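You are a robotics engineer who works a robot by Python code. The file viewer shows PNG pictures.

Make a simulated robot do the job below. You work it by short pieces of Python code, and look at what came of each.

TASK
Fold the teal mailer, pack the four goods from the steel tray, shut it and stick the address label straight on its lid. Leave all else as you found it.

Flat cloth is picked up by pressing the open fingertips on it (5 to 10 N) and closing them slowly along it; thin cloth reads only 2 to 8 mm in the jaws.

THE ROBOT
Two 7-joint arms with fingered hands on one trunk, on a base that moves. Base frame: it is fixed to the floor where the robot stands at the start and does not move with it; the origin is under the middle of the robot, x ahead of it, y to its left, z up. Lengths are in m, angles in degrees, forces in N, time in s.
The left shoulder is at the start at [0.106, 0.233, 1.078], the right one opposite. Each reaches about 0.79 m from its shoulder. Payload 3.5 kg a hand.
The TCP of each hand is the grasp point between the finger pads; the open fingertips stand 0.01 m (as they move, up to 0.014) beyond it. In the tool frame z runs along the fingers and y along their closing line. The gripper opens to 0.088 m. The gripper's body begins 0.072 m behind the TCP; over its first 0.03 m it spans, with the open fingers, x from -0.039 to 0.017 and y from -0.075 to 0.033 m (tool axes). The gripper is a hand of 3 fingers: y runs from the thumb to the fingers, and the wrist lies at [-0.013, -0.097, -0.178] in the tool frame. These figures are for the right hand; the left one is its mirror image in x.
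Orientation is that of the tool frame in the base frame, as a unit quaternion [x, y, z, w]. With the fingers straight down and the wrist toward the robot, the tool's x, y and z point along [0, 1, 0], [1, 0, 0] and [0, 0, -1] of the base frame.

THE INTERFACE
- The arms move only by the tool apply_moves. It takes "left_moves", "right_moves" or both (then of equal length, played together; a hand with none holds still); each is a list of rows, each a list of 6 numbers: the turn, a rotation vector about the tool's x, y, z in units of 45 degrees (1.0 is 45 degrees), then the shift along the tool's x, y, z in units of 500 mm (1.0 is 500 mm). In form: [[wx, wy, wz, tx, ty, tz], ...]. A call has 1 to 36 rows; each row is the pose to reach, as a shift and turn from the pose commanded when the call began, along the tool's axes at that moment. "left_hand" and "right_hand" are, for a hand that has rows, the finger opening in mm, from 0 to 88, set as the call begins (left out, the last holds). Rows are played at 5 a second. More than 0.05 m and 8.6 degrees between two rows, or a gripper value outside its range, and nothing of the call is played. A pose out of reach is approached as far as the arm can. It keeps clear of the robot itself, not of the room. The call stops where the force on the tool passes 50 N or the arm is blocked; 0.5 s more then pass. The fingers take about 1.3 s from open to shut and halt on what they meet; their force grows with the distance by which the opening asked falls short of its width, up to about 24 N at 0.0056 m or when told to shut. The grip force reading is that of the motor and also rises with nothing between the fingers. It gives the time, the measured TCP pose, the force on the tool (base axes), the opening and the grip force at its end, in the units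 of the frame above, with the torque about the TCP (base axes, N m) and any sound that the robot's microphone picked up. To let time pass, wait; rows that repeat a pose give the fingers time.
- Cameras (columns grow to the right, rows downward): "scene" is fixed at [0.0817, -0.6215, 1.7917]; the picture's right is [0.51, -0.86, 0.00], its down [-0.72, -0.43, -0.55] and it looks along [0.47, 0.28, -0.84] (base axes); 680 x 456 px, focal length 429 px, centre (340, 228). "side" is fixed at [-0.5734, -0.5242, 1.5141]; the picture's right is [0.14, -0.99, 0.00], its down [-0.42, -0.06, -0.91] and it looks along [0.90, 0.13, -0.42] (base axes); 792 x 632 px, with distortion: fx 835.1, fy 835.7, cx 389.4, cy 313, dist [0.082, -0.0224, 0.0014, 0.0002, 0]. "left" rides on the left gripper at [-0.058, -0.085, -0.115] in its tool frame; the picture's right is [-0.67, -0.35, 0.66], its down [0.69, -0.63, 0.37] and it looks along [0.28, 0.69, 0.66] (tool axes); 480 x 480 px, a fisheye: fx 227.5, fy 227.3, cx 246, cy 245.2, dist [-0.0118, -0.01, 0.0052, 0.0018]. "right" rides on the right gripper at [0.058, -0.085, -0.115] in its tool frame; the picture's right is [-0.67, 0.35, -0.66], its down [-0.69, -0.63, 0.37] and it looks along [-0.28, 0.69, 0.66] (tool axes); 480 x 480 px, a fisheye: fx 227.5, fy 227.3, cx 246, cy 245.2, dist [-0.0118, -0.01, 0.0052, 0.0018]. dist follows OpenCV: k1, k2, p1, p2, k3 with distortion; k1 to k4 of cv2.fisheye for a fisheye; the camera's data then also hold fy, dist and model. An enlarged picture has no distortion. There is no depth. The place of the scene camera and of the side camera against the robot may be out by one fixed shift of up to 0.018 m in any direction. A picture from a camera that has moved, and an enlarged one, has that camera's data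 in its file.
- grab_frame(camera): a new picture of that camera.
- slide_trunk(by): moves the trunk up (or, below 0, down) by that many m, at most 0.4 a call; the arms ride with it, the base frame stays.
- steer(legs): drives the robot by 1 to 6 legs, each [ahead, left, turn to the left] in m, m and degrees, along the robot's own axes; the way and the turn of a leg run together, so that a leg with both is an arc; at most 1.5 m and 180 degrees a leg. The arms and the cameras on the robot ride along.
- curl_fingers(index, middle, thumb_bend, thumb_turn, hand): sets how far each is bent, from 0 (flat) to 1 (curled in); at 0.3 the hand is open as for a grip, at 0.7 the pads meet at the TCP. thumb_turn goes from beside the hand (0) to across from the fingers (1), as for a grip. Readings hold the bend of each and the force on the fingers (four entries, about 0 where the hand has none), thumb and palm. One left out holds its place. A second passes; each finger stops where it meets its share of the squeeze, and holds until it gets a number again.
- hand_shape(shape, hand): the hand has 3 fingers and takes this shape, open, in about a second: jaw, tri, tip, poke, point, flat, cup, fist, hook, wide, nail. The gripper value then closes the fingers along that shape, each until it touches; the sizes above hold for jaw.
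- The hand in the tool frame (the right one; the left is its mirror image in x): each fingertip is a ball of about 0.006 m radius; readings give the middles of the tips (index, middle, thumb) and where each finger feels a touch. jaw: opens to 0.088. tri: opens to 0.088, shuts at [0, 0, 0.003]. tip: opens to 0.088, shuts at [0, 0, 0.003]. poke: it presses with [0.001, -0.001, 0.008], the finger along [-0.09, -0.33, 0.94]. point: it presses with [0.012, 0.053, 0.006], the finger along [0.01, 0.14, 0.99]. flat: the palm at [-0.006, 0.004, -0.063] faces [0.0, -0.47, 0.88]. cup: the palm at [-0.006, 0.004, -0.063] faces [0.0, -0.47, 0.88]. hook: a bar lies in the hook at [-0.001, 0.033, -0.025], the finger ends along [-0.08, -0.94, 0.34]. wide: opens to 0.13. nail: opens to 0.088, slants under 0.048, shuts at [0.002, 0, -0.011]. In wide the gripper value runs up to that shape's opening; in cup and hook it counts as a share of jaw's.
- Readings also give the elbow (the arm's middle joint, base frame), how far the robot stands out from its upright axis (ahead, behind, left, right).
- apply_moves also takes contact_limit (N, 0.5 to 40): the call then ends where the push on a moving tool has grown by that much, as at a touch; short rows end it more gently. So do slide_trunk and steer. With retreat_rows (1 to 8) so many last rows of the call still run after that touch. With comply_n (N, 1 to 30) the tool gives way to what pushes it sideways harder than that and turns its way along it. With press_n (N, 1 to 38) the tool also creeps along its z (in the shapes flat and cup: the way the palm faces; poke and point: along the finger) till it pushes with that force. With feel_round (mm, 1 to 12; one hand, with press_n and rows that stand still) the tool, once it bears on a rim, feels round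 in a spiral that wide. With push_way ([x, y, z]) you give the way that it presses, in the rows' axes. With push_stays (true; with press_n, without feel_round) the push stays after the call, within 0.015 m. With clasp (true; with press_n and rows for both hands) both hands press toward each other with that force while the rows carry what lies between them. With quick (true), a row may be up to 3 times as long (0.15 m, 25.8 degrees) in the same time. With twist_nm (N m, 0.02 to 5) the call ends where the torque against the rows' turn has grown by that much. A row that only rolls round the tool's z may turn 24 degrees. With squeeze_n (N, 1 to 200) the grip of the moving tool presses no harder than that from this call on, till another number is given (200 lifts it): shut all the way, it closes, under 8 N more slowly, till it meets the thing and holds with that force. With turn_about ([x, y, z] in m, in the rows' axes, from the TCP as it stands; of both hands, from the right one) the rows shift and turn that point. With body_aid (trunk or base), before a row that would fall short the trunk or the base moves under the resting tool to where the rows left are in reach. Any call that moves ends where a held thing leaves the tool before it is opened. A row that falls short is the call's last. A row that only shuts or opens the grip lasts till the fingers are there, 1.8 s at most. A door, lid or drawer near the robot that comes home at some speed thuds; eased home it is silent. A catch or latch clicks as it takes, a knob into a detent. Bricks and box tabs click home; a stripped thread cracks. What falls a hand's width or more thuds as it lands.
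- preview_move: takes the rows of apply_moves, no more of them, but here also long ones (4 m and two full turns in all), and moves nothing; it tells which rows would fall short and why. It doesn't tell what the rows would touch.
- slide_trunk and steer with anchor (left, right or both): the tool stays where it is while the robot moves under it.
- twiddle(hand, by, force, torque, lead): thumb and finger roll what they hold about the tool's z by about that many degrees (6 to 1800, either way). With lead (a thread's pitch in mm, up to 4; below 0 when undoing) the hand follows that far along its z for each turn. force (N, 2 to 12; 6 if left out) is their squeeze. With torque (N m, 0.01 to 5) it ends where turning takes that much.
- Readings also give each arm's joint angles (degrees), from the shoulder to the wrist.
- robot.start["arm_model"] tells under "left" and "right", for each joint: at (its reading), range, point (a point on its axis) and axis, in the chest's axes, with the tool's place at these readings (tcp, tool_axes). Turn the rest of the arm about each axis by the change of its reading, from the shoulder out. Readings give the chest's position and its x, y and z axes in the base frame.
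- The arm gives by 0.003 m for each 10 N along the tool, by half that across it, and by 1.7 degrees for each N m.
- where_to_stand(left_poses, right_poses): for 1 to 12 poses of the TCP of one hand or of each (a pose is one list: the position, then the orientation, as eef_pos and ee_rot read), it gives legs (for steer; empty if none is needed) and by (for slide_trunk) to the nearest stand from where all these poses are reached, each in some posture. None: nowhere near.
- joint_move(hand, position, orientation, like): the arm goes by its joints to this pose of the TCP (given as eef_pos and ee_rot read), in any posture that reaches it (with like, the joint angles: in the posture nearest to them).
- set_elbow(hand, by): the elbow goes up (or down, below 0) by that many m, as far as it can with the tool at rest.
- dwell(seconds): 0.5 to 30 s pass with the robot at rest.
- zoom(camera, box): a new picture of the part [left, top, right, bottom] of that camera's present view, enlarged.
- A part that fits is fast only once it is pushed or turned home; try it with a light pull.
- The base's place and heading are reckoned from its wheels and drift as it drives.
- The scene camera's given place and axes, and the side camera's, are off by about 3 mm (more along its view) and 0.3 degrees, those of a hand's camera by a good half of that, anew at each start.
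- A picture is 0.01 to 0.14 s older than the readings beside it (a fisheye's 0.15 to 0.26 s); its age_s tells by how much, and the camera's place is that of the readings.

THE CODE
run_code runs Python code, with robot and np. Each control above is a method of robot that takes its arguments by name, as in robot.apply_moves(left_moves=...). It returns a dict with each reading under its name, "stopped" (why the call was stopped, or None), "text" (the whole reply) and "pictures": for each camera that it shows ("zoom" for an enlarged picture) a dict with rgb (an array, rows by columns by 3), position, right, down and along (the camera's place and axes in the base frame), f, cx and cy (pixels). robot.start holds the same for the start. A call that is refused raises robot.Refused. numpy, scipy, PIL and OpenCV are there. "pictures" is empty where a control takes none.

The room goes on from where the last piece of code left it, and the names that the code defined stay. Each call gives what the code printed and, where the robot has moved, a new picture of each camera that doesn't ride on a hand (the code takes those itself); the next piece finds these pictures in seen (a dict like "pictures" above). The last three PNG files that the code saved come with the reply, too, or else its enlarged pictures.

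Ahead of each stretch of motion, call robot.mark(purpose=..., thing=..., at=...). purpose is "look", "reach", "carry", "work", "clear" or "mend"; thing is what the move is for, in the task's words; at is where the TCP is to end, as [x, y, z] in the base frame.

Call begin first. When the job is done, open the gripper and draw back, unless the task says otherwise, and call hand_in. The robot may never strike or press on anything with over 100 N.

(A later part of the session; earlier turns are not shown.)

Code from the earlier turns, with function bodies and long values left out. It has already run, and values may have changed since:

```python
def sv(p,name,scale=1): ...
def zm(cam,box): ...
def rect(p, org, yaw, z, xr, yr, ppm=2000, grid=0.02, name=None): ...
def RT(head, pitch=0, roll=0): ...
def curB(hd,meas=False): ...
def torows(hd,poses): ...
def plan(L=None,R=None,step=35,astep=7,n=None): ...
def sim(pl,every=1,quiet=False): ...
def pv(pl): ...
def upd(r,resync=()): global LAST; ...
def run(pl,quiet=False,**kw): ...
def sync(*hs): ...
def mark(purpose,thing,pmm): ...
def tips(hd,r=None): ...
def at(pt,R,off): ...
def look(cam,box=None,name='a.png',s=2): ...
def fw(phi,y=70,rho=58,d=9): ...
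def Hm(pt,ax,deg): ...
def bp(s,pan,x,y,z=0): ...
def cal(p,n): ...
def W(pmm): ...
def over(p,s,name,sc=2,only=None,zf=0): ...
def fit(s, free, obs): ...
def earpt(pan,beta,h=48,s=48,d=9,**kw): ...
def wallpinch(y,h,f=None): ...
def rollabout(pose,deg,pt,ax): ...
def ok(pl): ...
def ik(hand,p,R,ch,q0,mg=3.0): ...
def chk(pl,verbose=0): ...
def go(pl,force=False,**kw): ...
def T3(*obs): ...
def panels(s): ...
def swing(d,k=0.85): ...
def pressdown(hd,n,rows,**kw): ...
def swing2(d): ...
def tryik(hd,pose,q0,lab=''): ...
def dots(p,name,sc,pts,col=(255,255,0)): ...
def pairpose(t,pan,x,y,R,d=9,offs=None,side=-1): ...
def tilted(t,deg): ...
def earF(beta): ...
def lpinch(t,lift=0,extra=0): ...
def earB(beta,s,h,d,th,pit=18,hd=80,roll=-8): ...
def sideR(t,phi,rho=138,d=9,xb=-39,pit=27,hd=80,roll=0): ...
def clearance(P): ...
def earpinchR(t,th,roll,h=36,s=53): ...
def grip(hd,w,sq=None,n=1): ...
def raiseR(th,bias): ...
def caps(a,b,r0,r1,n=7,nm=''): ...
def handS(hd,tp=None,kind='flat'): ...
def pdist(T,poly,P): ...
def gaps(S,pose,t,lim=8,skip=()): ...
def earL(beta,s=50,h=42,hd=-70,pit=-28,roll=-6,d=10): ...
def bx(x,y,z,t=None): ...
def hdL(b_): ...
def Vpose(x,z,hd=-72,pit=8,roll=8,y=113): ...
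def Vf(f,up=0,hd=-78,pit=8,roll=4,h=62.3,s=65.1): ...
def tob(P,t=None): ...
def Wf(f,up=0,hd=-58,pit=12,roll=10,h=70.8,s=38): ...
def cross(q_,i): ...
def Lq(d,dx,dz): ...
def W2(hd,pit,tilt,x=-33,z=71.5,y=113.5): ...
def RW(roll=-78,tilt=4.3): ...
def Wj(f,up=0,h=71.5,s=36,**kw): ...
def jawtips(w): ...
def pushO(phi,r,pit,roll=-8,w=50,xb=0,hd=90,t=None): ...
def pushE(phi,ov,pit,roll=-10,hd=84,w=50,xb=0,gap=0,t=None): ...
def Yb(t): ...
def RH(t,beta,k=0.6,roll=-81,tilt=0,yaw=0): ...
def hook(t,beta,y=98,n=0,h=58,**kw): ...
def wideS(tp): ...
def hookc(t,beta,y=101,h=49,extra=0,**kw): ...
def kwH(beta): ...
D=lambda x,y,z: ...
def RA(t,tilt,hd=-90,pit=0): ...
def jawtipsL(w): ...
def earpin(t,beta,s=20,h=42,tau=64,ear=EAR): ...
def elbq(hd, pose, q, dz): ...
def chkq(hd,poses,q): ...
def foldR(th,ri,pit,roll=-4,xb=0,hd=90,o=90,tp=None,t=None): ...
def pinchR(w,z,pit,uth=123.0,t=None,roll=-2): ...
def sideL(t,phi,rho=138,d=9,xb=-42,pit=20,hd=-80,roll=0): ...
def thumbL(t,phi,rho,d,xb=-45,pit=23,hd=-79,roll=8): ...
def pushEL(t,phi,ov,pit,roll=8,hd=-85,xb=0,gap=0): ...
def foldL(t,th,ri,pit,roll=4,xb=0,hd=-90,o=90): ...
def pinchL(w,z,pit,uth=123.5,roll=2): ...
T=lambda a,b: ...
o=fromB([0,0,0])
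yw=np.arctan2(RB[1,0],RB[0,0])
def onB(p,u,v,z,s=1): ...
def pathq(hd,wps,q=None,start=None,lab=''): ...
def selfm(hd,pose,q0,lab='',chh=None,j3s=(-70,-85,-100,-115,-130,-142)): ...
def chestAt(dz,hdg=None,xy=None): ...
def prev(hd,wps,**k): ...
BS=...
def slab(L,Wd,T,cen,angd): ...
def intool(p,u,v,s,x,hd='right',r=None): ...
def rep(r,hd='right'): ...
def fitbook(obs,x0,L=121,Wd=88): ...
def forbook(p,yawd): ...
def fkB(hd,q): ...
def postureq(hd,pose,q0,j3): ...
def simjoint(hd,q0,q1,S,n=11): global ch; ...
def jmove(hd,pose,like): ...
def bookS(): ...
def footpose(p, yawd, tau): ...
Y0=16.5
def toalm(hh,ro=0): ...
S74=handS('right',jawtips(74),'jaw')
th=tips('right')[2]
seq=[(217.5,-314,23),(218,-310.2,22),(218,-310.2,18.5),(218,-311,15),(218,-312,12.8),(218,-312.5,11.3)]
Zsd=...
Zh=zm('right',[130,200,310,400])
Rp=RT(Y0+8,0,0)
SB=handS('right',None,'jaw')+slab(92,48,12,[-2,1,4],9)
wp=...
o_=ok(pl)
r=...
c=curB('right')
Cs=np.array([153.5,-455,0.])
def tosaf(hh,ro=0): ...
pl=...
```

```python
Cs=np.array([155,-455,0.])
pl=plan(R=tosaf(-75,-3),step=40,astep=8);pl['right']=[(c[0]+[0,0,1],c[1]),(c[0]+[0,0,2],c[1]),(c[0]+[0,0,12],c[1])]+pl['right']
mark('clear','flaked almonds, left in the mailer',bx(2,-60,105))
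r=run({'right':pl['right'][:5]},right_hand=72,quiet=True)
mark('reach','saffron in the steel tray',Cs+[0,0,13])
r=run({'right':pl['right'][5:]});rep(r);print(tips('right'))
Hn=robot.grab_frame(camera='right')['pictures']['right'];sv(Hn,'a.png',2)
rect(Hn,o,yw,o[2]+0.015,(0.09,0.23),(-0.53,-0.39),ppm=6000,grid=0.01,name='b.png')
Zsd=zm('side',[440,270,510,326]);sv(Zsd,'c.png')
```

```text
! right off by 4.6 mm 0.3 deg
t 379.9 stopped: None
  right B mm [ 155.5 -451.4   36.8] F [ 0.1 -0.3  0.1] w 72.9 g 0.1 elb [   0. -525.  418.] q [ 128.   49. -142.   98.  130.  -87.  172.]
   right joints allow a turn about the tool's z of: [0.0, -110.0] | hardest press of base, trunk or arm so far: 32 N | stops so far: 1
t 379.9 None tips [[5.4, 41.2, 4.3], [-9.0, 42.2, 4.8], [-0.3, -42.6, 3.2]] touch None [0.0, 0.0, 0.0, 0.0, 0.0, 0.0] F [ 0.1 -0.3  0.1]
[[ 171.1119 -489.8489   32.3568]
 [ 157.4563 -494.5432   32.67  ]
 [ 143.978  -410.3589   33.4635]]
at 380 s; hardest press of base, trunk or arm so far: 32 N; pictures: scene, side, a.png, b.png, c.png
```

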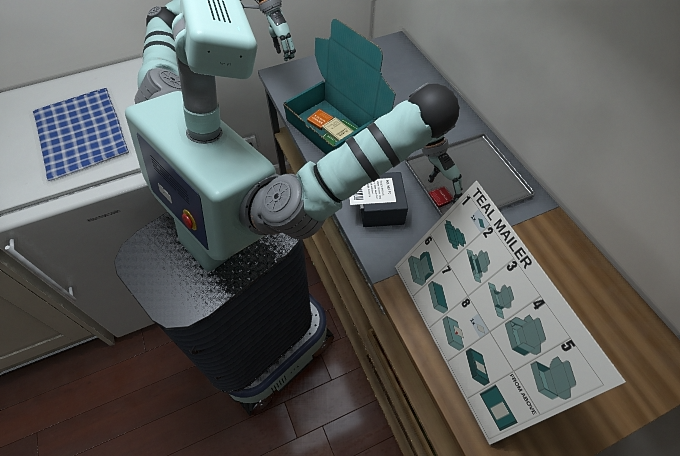

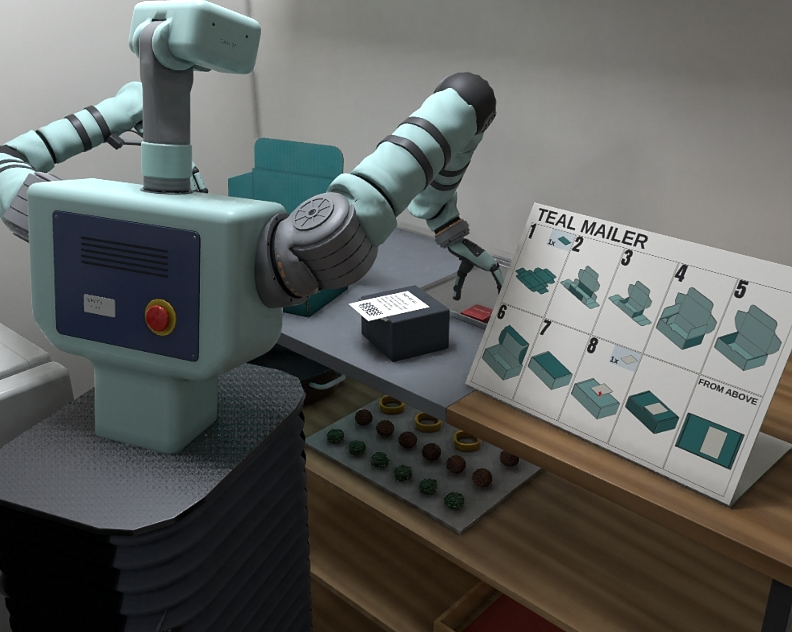

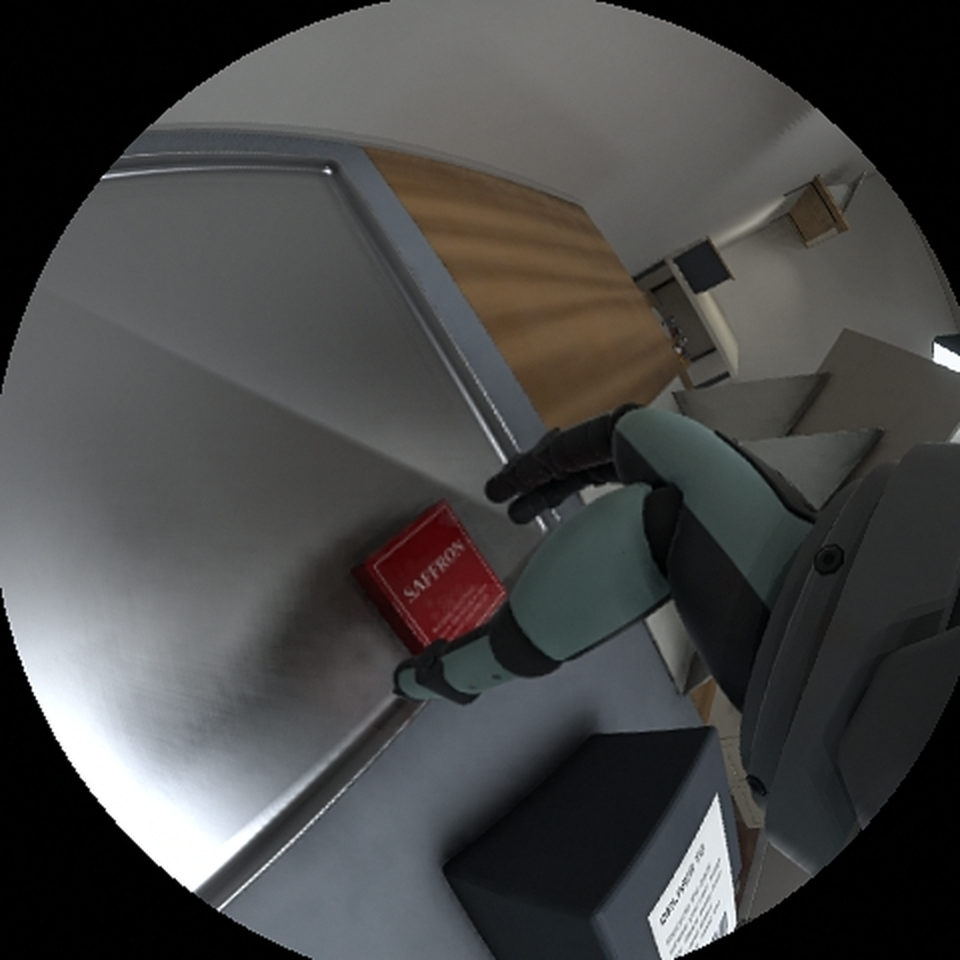

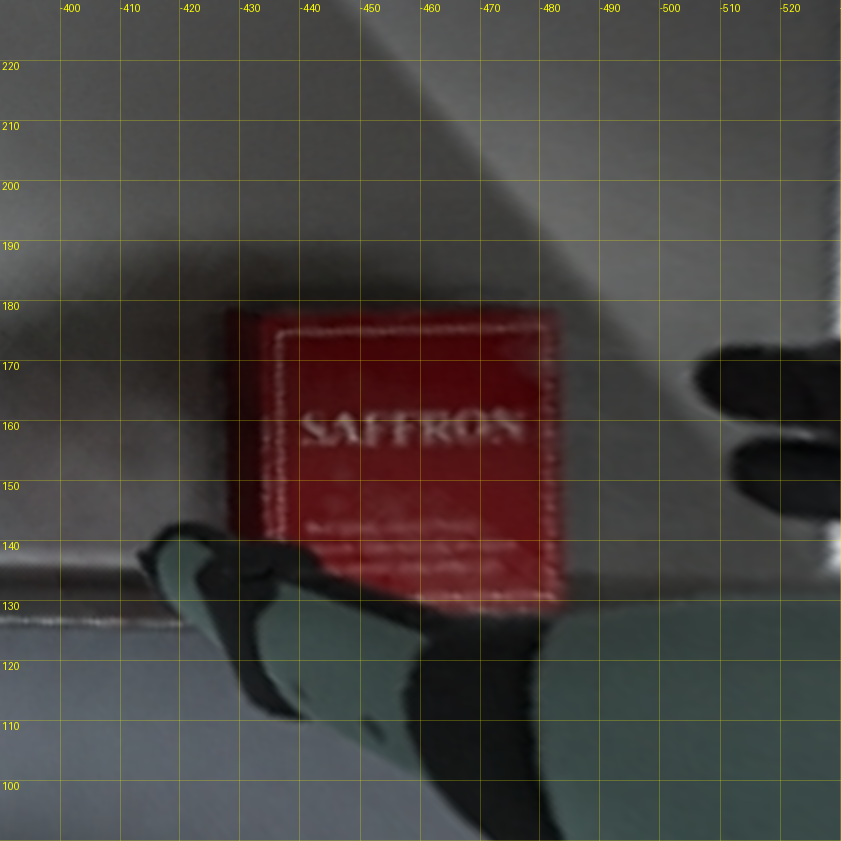

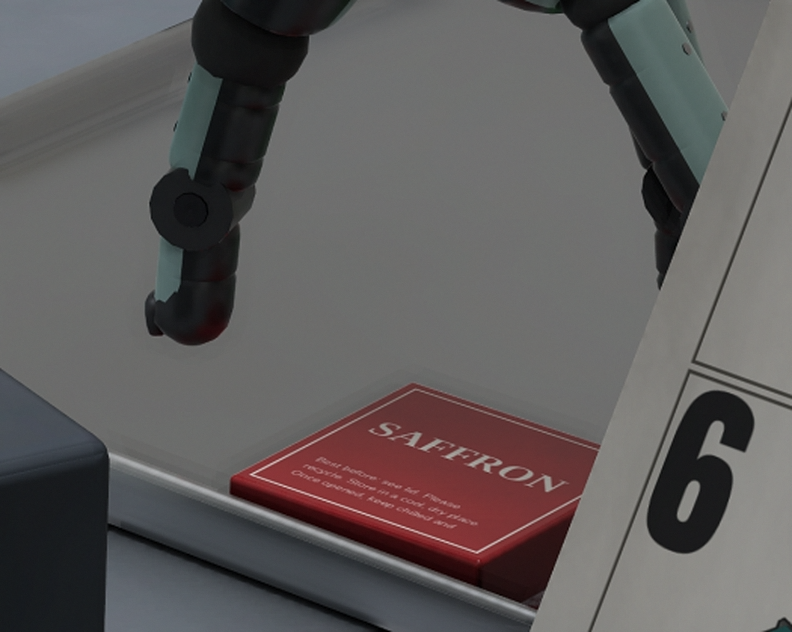

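```python
pr=robot.grab_frame(camera='right')['pictures']['right'];sv(pr,'a.png',2)
z=zm('scene',[400,150,560,290]);sv(z,'b.png')
print(curB('right'),curB('right',True)[0],tips('right'))
```

```text
(array([ 155., -455.,   34.]), array([[ 0.9646,  0.2588, -0.0506],
       [ 0.2585, -0.9659, -0.0135],
       [-0.0523,  0.    , -0.9986]])) [ 155.4667 -451.3707   36.8   ] [[ 171.1119 -489.8489   32.3568]
 [ 157.4563 -494.5432   32.67  ]
 [ 143.978  -410.3589   33.4635]]
at 380 s; hardest press of base, trunk or arm so far: 32 N; pictures: a.png, b.png
```

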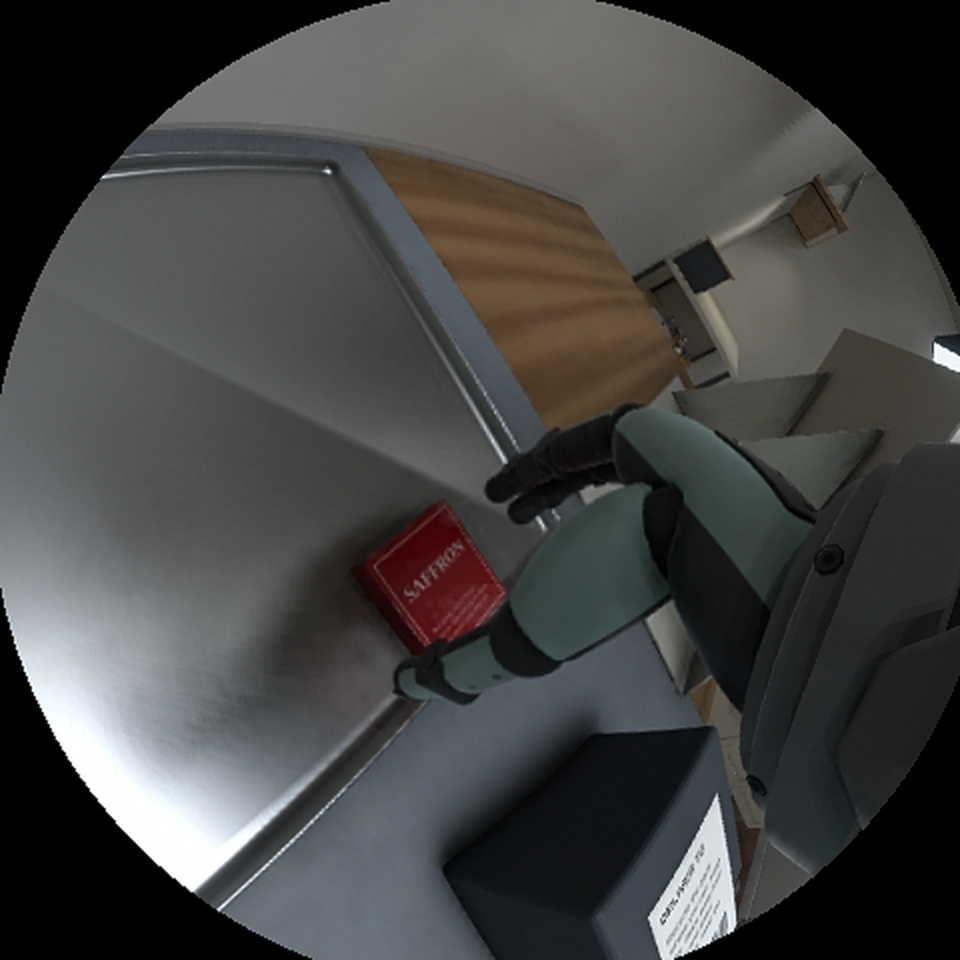

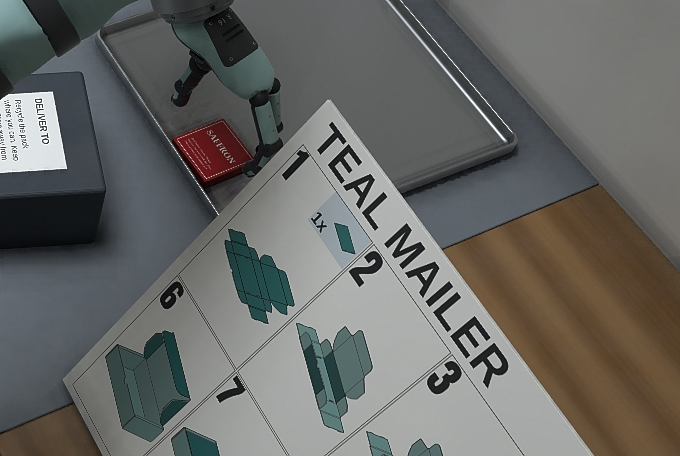

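```python
pm,Rm=curB('right',True)
tgt=(np.array([154,-455,14.5]),RT(-74.5,0,-3))
pl=plan(R=[tgt],step=7)
print(chk(pl,1));print(ok(pl))
```

```text
0 [ 155. -455.   28.] [ 127.   48. -144.   96.  129.  -83.  169.] [   0. -516.  413.]
   1 [ 154. -455.   21.] [ 127.   48. -144.   96.  129.  -82.  169.] [   2. -515.  409.]
   2 [ 154. -455.   14.] [ 126.   48. -144.   96.  128.  -82.  169.] [   4. -513.  405.]
right n 3 err 1.7 margin 3 (3, 0) maxstep 3 end q [ 126.   48. -144.   96.  128.  -82.  169.] elb [   4. -513.  405.] {}
False
True
at 380 s; hardest press of base, trunk or arm so far: 32 N; pictures: scene, side
```

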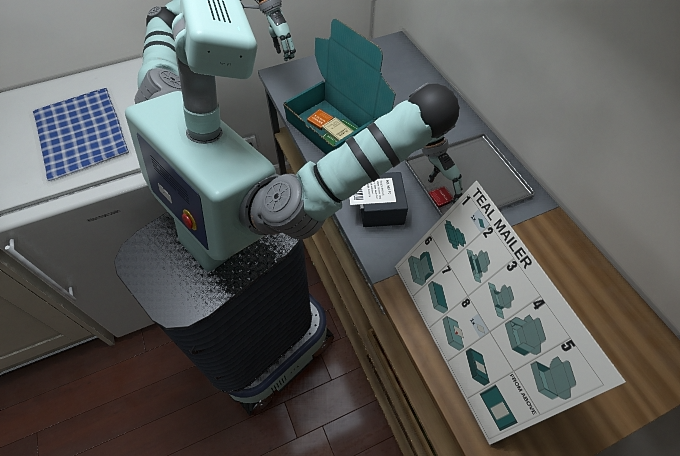

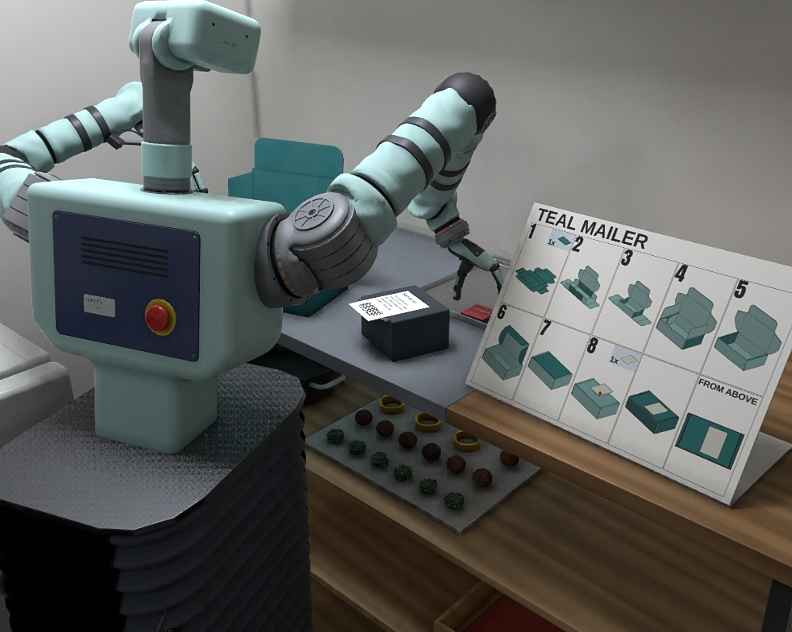

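```python
mark('reach','saffron box',tgt[0])
r=run(pl,contact_limit=4);print(tips('right'));rep(r)
pr=robot.grab_frame(camera='right')['pictures']['right'];sv(pr,'a.png',2)
```

```text
! right off by 3.0 mm 0.5 deg
t 381.4 stopped: None
  right B mm [ 154.  -452.5   16.1] F [ 0.7 -1.1 -1.2] w 72.9 g 0.1 elb [   3. -520.  407.] q [ 126.   48. -142.   98.  127.  -84.  173.]
   right joints allow a turn about the tool's z of: [0.0, -110.0] | hardest press of base, trunk or arm so far: 32 N | stops so far: 1
[[ 169.9505 -490.8785   11.8913]
 [ 156.322  -495.6545   12.1388]
 [ 142.3296 -411.5513   12.5451]]
t 381.4 None tips [[5.4, 41.2, 4.3], [-9.0, 42.2, 4.8], [-0.3, -42.6, 3.2]] touch None [0.0, 0.0, 0.1, 0.0, 0.0, 0.0] F [ 0.7 -1.1 -1.2]
at 381 s; hardest press of base, trunk or arm so far: 32 N; pictures: scene, side, a.png
```

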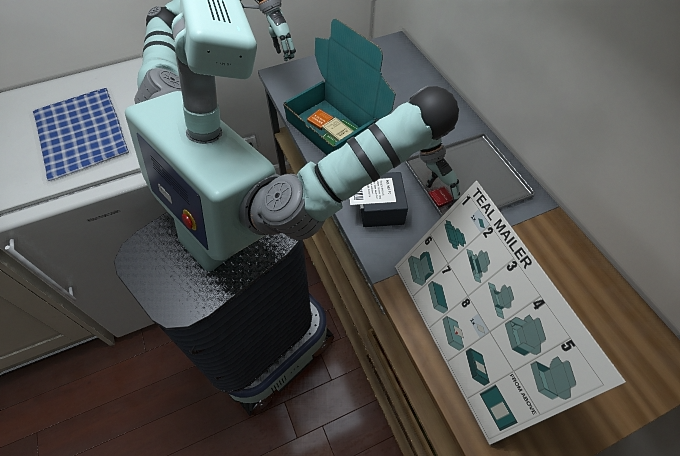

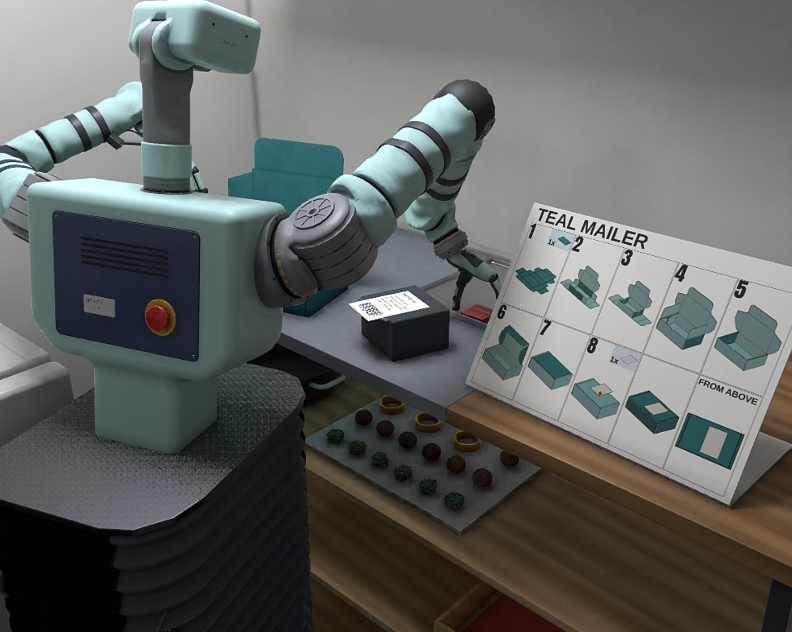

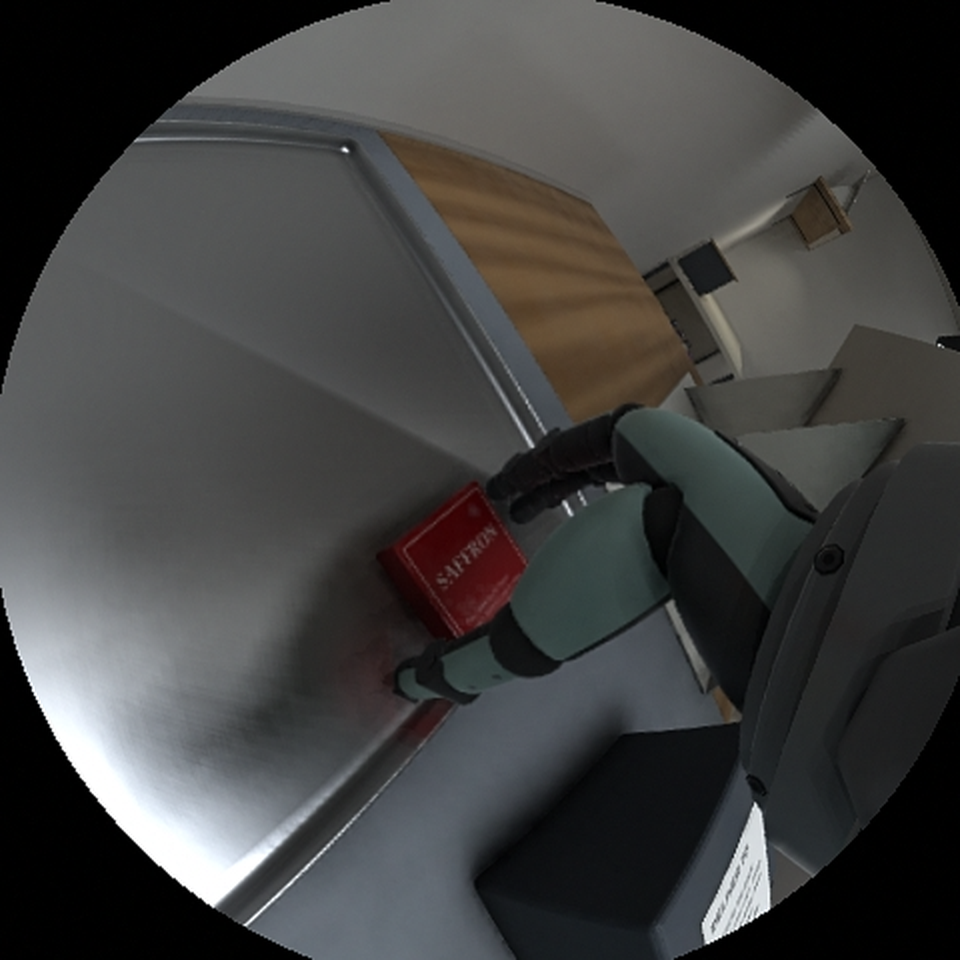

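```python
p,R=curB('right')
pl={'right':[(p+[0,0,-2.5],R)]*5}
r=run(pl,right_hand=0,squeeze_n=10);rep(r);print(tips('right'))
pr=robot.grab_frame(camera='right')['pictures']['right'];sv(pr,'a.png',2)
```

```text
! right off by 3.2 mm 0.5 deg
t 382.9 stopped: None
  right B mm [ 153.6 -454.1   15.1] F [-0.5  0.7 -0.4] w 49.5 g 10.0 elb [   8. -516.  406.] q [ 126.   48. -142.   98.  127.  -84.  174.]
   right joints allow a turn about the tool's z of: [0.0, -110.0] | hardest press of base, trunk or arm so far: 32 N | stops so far: 1
t 382.9 None tips [[5.0, 30.8, 3.5], [-9.3, 27.0, 4.0], [0.1, -32.6, 3.2]] touch [None, [-7.9, 21.6, 3.5], [-0.9, -27.0, 2.4]] [0.3, 0.8, 0.0, 0.1, 1.1, 0.0] F [-0.5  0.7 -0.4]
[[ 166.4105 -482.5831   11.6193]
 [ 151.6076 -482.7041   11.8194]
 [ 144.9225 -422.7339   11.6126]]
at 383 s; hardest press of base, trunk or arm so far: 32 N; pictures: scene, side, a.png
```

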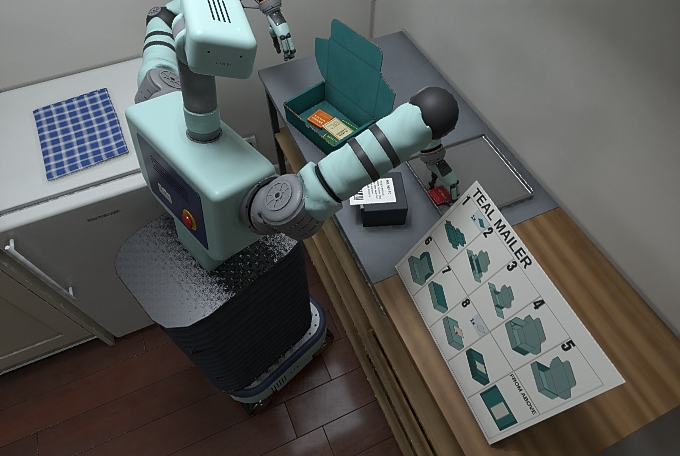

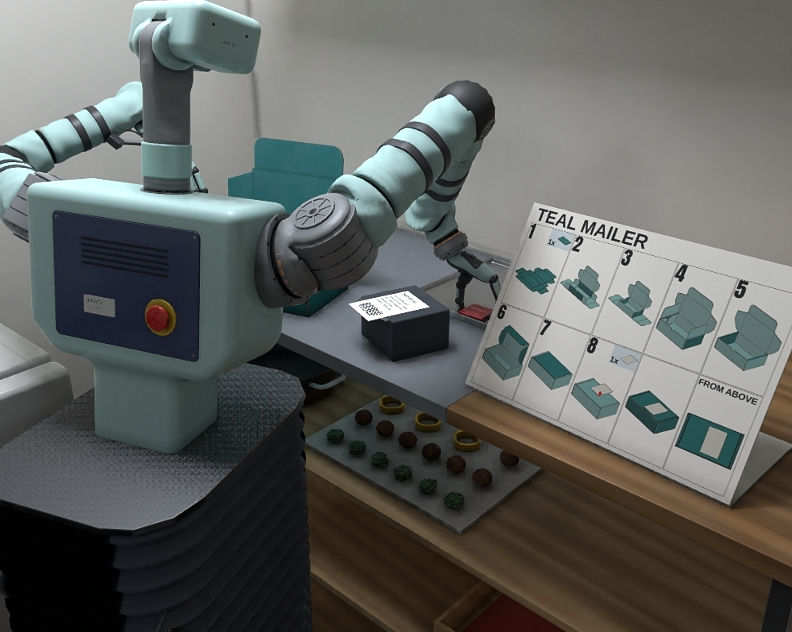

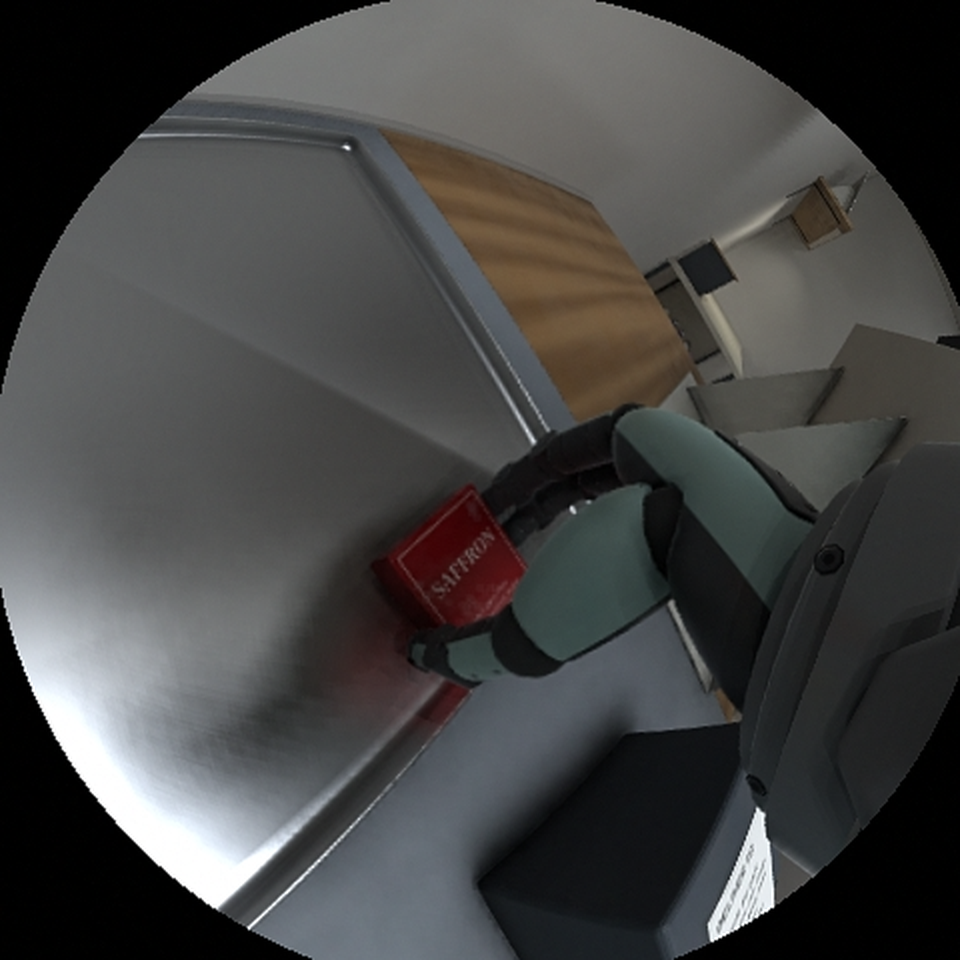

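```python
z=zm('side',[440,270,520,335]);sv(z,'b.png')
z=zm('scene',[410,165,480,225]);sv(z,'c.png')
z=zm('right',[170,210,300,350]);sv(z,'a.png')
```

```text
at 383 s; hardest press of base, trunk or arm so far: 32 N; pictures: b.png, c.png, a.png
```

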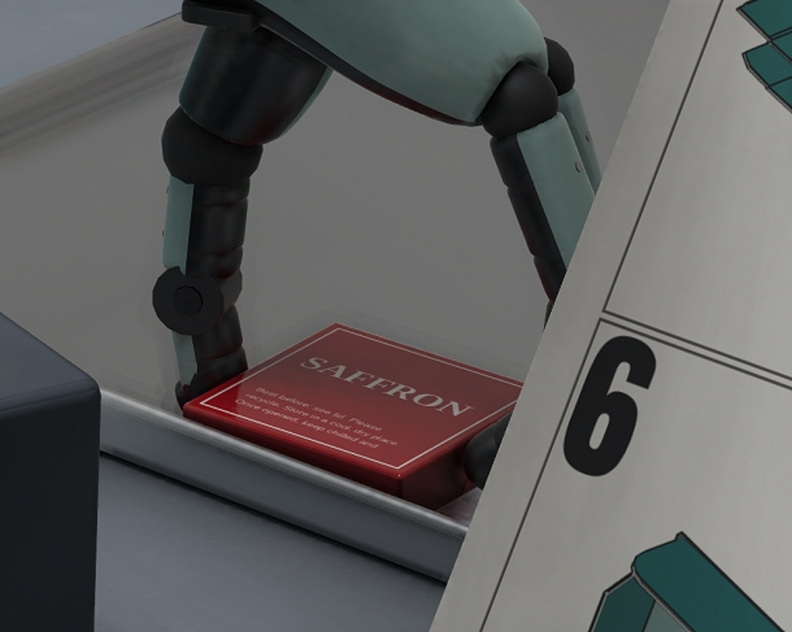

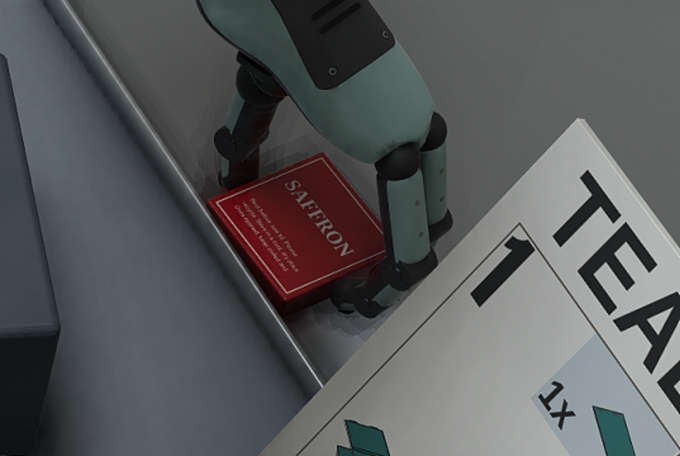

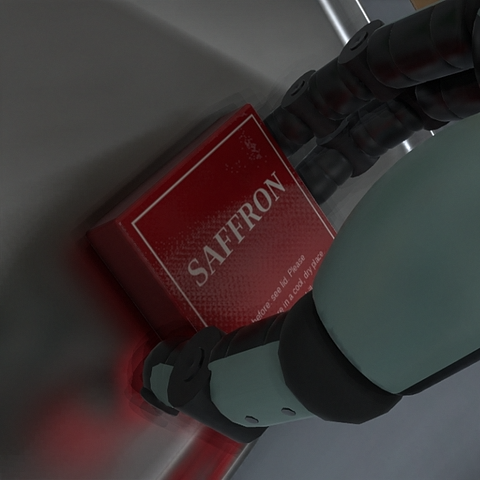

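```python
mark('carry','saffron box',bx(2,42,28))
p,R=curB('right')
r=run({'right':[(p,R)]*2},quiet=True);rep(r)
if min(r['right_finger forces'][4],r['right_finger forces'][0]+r['right_finger forces'][1])>3:
    pl=plan(R=[(p+[3,3,10],R),(p+[3,8,28],RT(-72,0,-3))],step=7);r=run(pl);rep(r)
z=zm('right',[170,210,300,350]);sv(z,'a.png')
```

```text
! right off by 3.1 mm 0.5 deg
t 383.5 None tips [[4.9, 29.9, 3.7], [-8.7, 27.3, 3.2], [0.9, -29.8, 2.0]] touch [[5.8, 26.1, 2.8], [-7.7, 23.8, 2.7], [-0.7, -26.6, 2.4]] [5.3, 3.6, 0.1, 0.0, 9.0, 0.0] F [-0.3  0.8 -0.1]
  ! right off by 3.7 mm 0.6 deg
t 384.9 stopped: None
  right B mm [ 157.1 -444.5   42.7] F [-0.5  0.  -0.8] w 44.4 g 9.8 elb [  -3. -525.  422.] q [ 129.   49. -142.   98.  129.  -87.  171.]
   right joints allow a turn about the tool's z of: [10.0, -100.0] | hardest press of base, trunk or arm so far: 32 N | stops so far: 1
t 384.9 None tips [[5.4, 28.5, 2.5], [-8.7, 27.3, 3.2], [0.9, -29.8, 2.0]] touch [[6.2, 26.4, 3.4], [-7.9, 22.9, 3.0], [-0.9, -24.9, 2.3]] [5.2, 3.8, 0.1, 0.1, 9.1, 0.0] F [-0.5  0.  -0.8]
at 385 s; hardest press of base, trunk or arm so far: 32 N; pictures: scene, side, a.png
```

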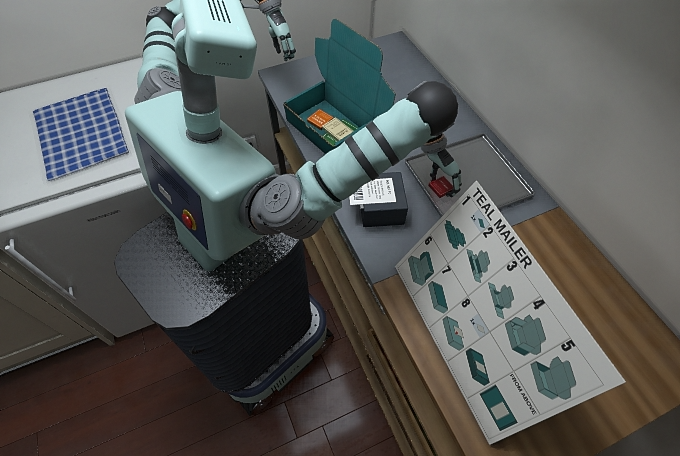

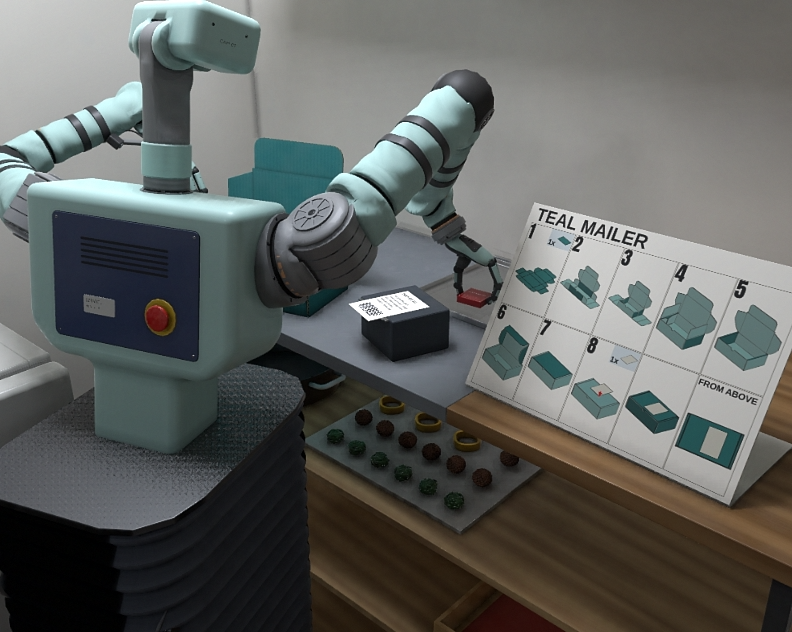

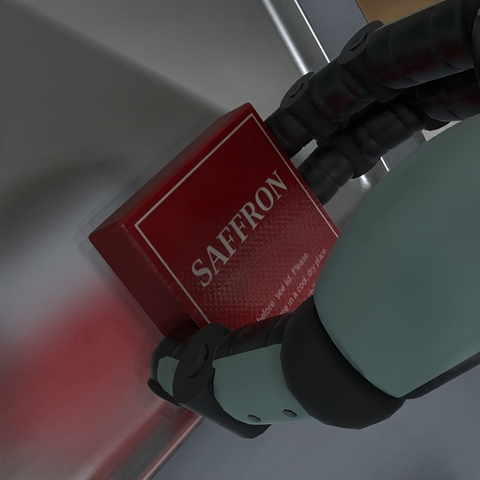

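```python
z=zm('scene',[270,10,420,170]);sv(z,'b.png')
zc=cal(z,'scene')
rect(zc,o,yw,o[2]+0.017,(-0.12,0.10),(-0.24,0.06),3000,0.02,'c.png')
print(BS)
```

```text
{'x': np.float64(-14.1), 'y': np.float64(-86.4), 'yaw': 16.5, 'f': 86.7, 'efL': 89, 'roll': 0, 'pitch': 0, 'z': 0, 'ebR': 90, 'oR': 90, 'b': 83, 'lid': 0.6, 'oL': 90, 'efR': 90, 'ebL': 89, 'sR': 90, 'iR': 90, 'sL': 90, 'iL': 90}
at 385 s; hardest press of base, trunk or arm so far: 32 N; pictures: b.png, c.png
```

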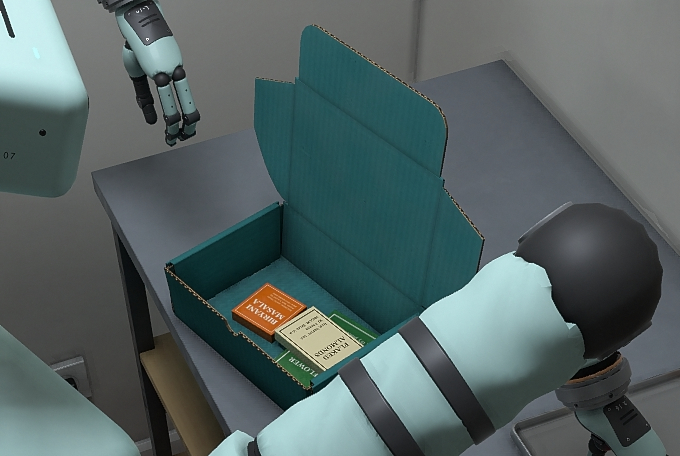

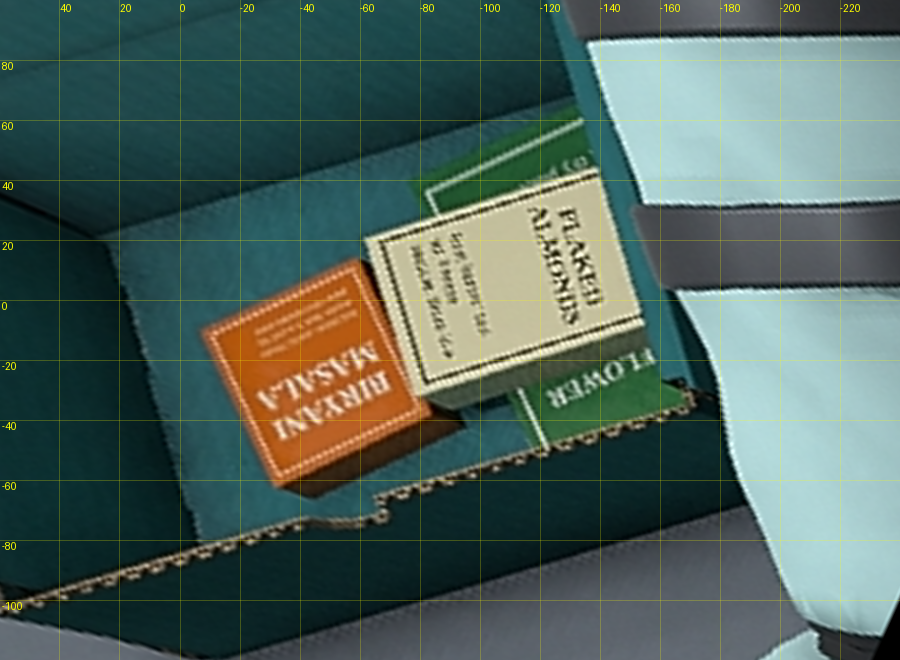

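```python
p,R=curB('right')
way=[((150,-425,80),RT(-62,0,-2)),((130,-352,112),RT(-35,0,0)),(bx(0,-235,114),RT(0,0,0)),(bx(0,-80,110),RT(Y0+4,0,0)),(bx(1,30,92),RT(Y0+9,0,0)),(bx(2,42,42),RT(Y0+9,0,0))]
way=[(np.array(a,float),b) for a,b in way]
pl=plan(R=way,step=30,astep=7)
print(chk(pl,3));print(ok(pl))
S=handS('right',None,'jaw')+slab(50,50,13,(0,0,6),0)
for i,ps in enumerate(pl['right']):
    g=gaps(S,ps,BS,14)
    if g: print(i,tob(ps[0]).round(),g)
```

```text
0 [ 153. -433.   65.] [ 132.   51. -141.  101.  126.  -86.  168.] [ -12. -524.  435.]
   3 [ 138. -382.   99.] [ 137.   51. -135.  109.  117.  -85.  160.] [ -26. -526.  456.]
   6 [ 110. -342.  113.] [ 139.   53. -129.  117.  107.  -82.  153.] [ -32. -534.  464.]
   9 [  66. -319.  114.] [ 139.   57. -125.  128.   95.  -77.  146.] [ -35. -550.  465.]
   12 [  36. -254.  112.] [ 137.   49. -118.  126.   92.  -74.  140.] [ -30. -509.  462.]
   15 [  11. -172.  110.] [ 135.   38. -112.  116.   93.  -71.  133.] [ -30. -449.  450.]
   18 [-12. -90.  98.] [ 132.   24. -108.  102.   96.  -70.  128.] [ -43. -380.  426.]
   21 [-24. -46.  42.] [ 126.   13. -109.   91.   92.  -69.  128.] [ -51. -332.  378.]
right n 22 err 0.0 margin 4 (7, 0) maxstep 6 end q [ 126.   13. -109.   91.   92.  -69.  128.] elb [ -51. -332.  378.] {}
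True
True
at 385 s; hardest press of base, trunk or arm so far: 32 N; pictures: scene, side
```

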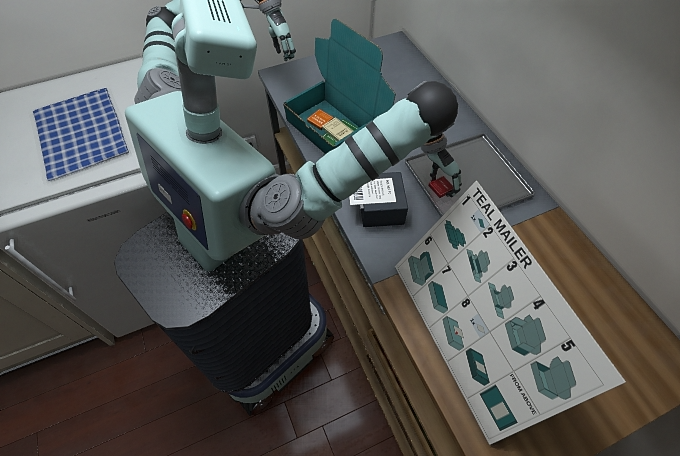

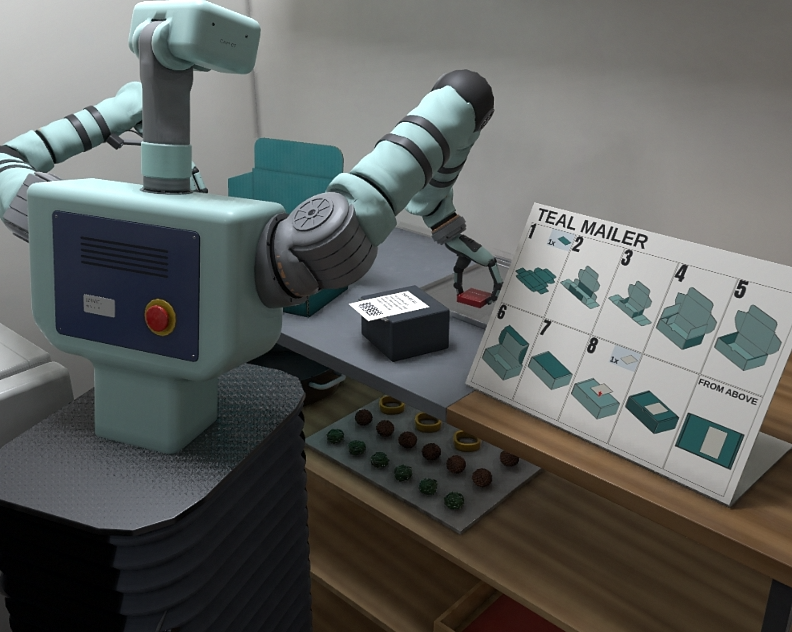

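```python
r=run(pl);rep(r)
z=zm('scene',[270,10,420,170]);sv(z,'b.png')
pr=robot.grab_frame(camera='right')['pictures']['right'];sv(pr,'a.png',2)
```

```text
! right off by 2.9 mm 0.5 deg
t 389.9 stopped: None
  right B mm [-25.3 -43.8  44. ] F [-0.5  0.7  0.6] w 44.1 g 9.8 elb [ -51. -333.  379.] q [ 127.   12. -108.   91.   92.  -70.  129.]
   right joints allow a turn about the tool's z of: [10.0, -60.0] | hardest press of base, trunk or arm so far: 32 N | stops so far: 1
t 389.9 None tips [[5.4, 28.5, 2.5], [-8.7, 27.3, 3.2], [0.9, -29.8, 2.0]] touch [[6.3, 26.1, 2.0], [-8.4, 22.7, 2.7], [-0.8, -25.6, 1.4]] [5.2, 3.7, 0.0, 0.0, 8.9, 0.0] F [-0.5  0.7  0.6]
at 390 s; hardest press of base, trunk or arm so far: 32 N; pictures: scene, side, b.png, a.png
```

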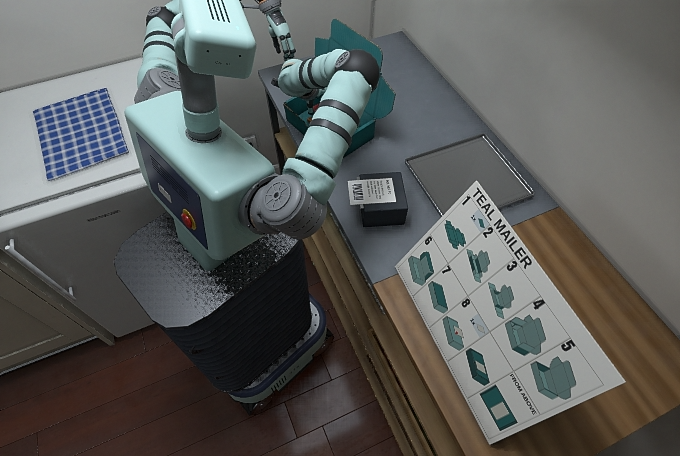

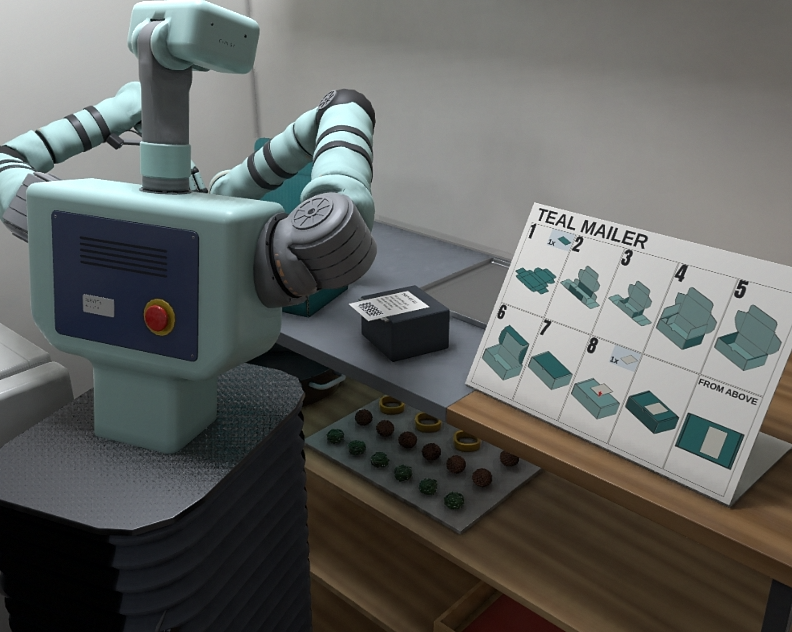

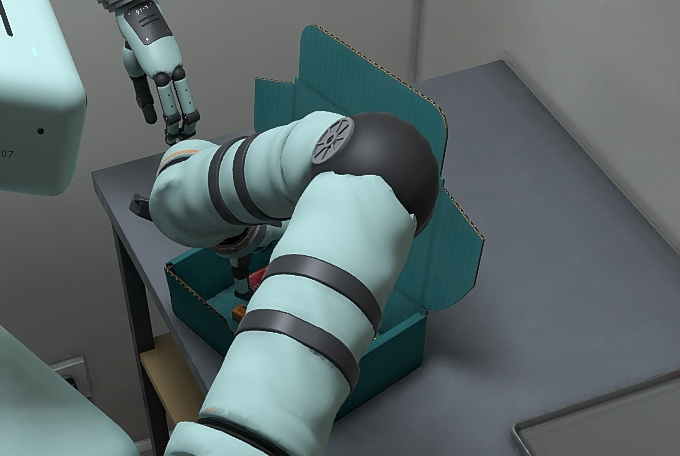

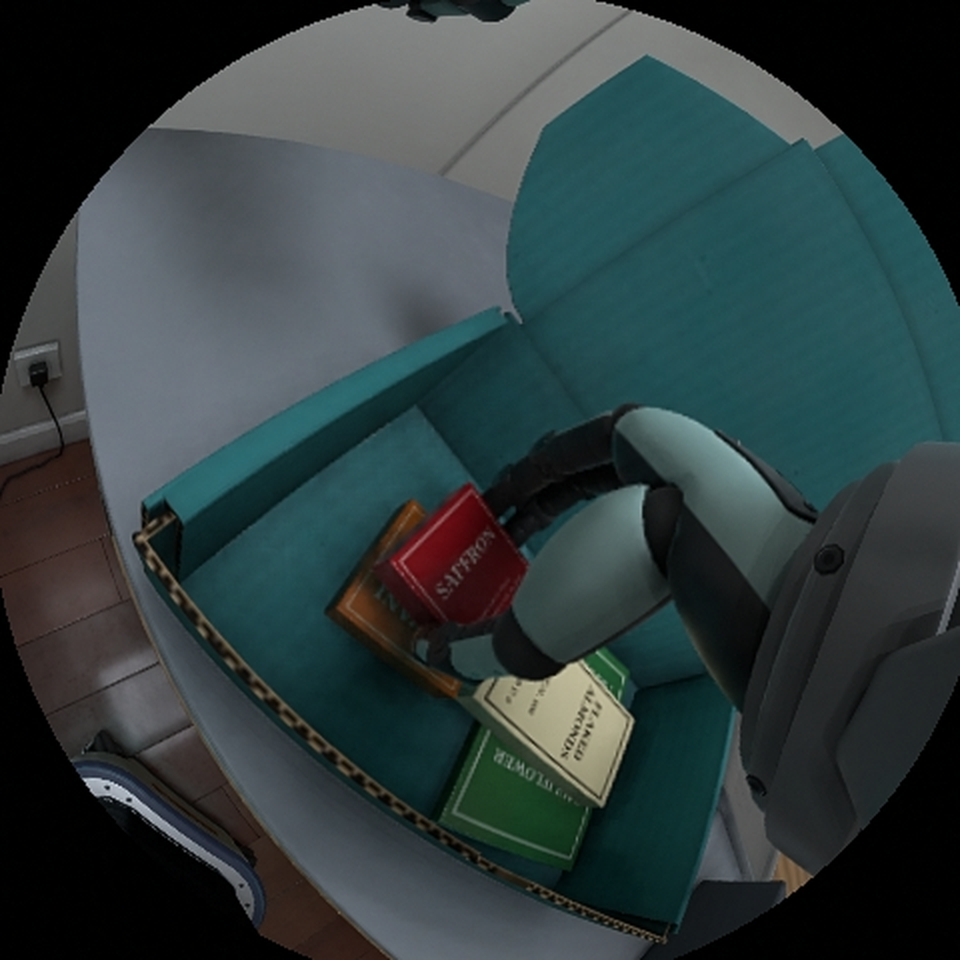

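```python
for nm,u,v,zz in [('mBL',413,500,17),('mFL',329,606,17),('sBL',472,484,44),('sFL',378,560,44)]:
    print(nm,tob(onB(pr,u,v,zz,2)).round(1))
```

```text
mBL [22.4 74.  17. ]
mFL [-35.2  67.9  17. ]
sBL [27.  66.5 44. ]
sFL [-24.8  71.3  44. ]
at 390 s; hardest press of base, trunk or arm so far: 32 N; pictures: none, as the robot has not moved
```

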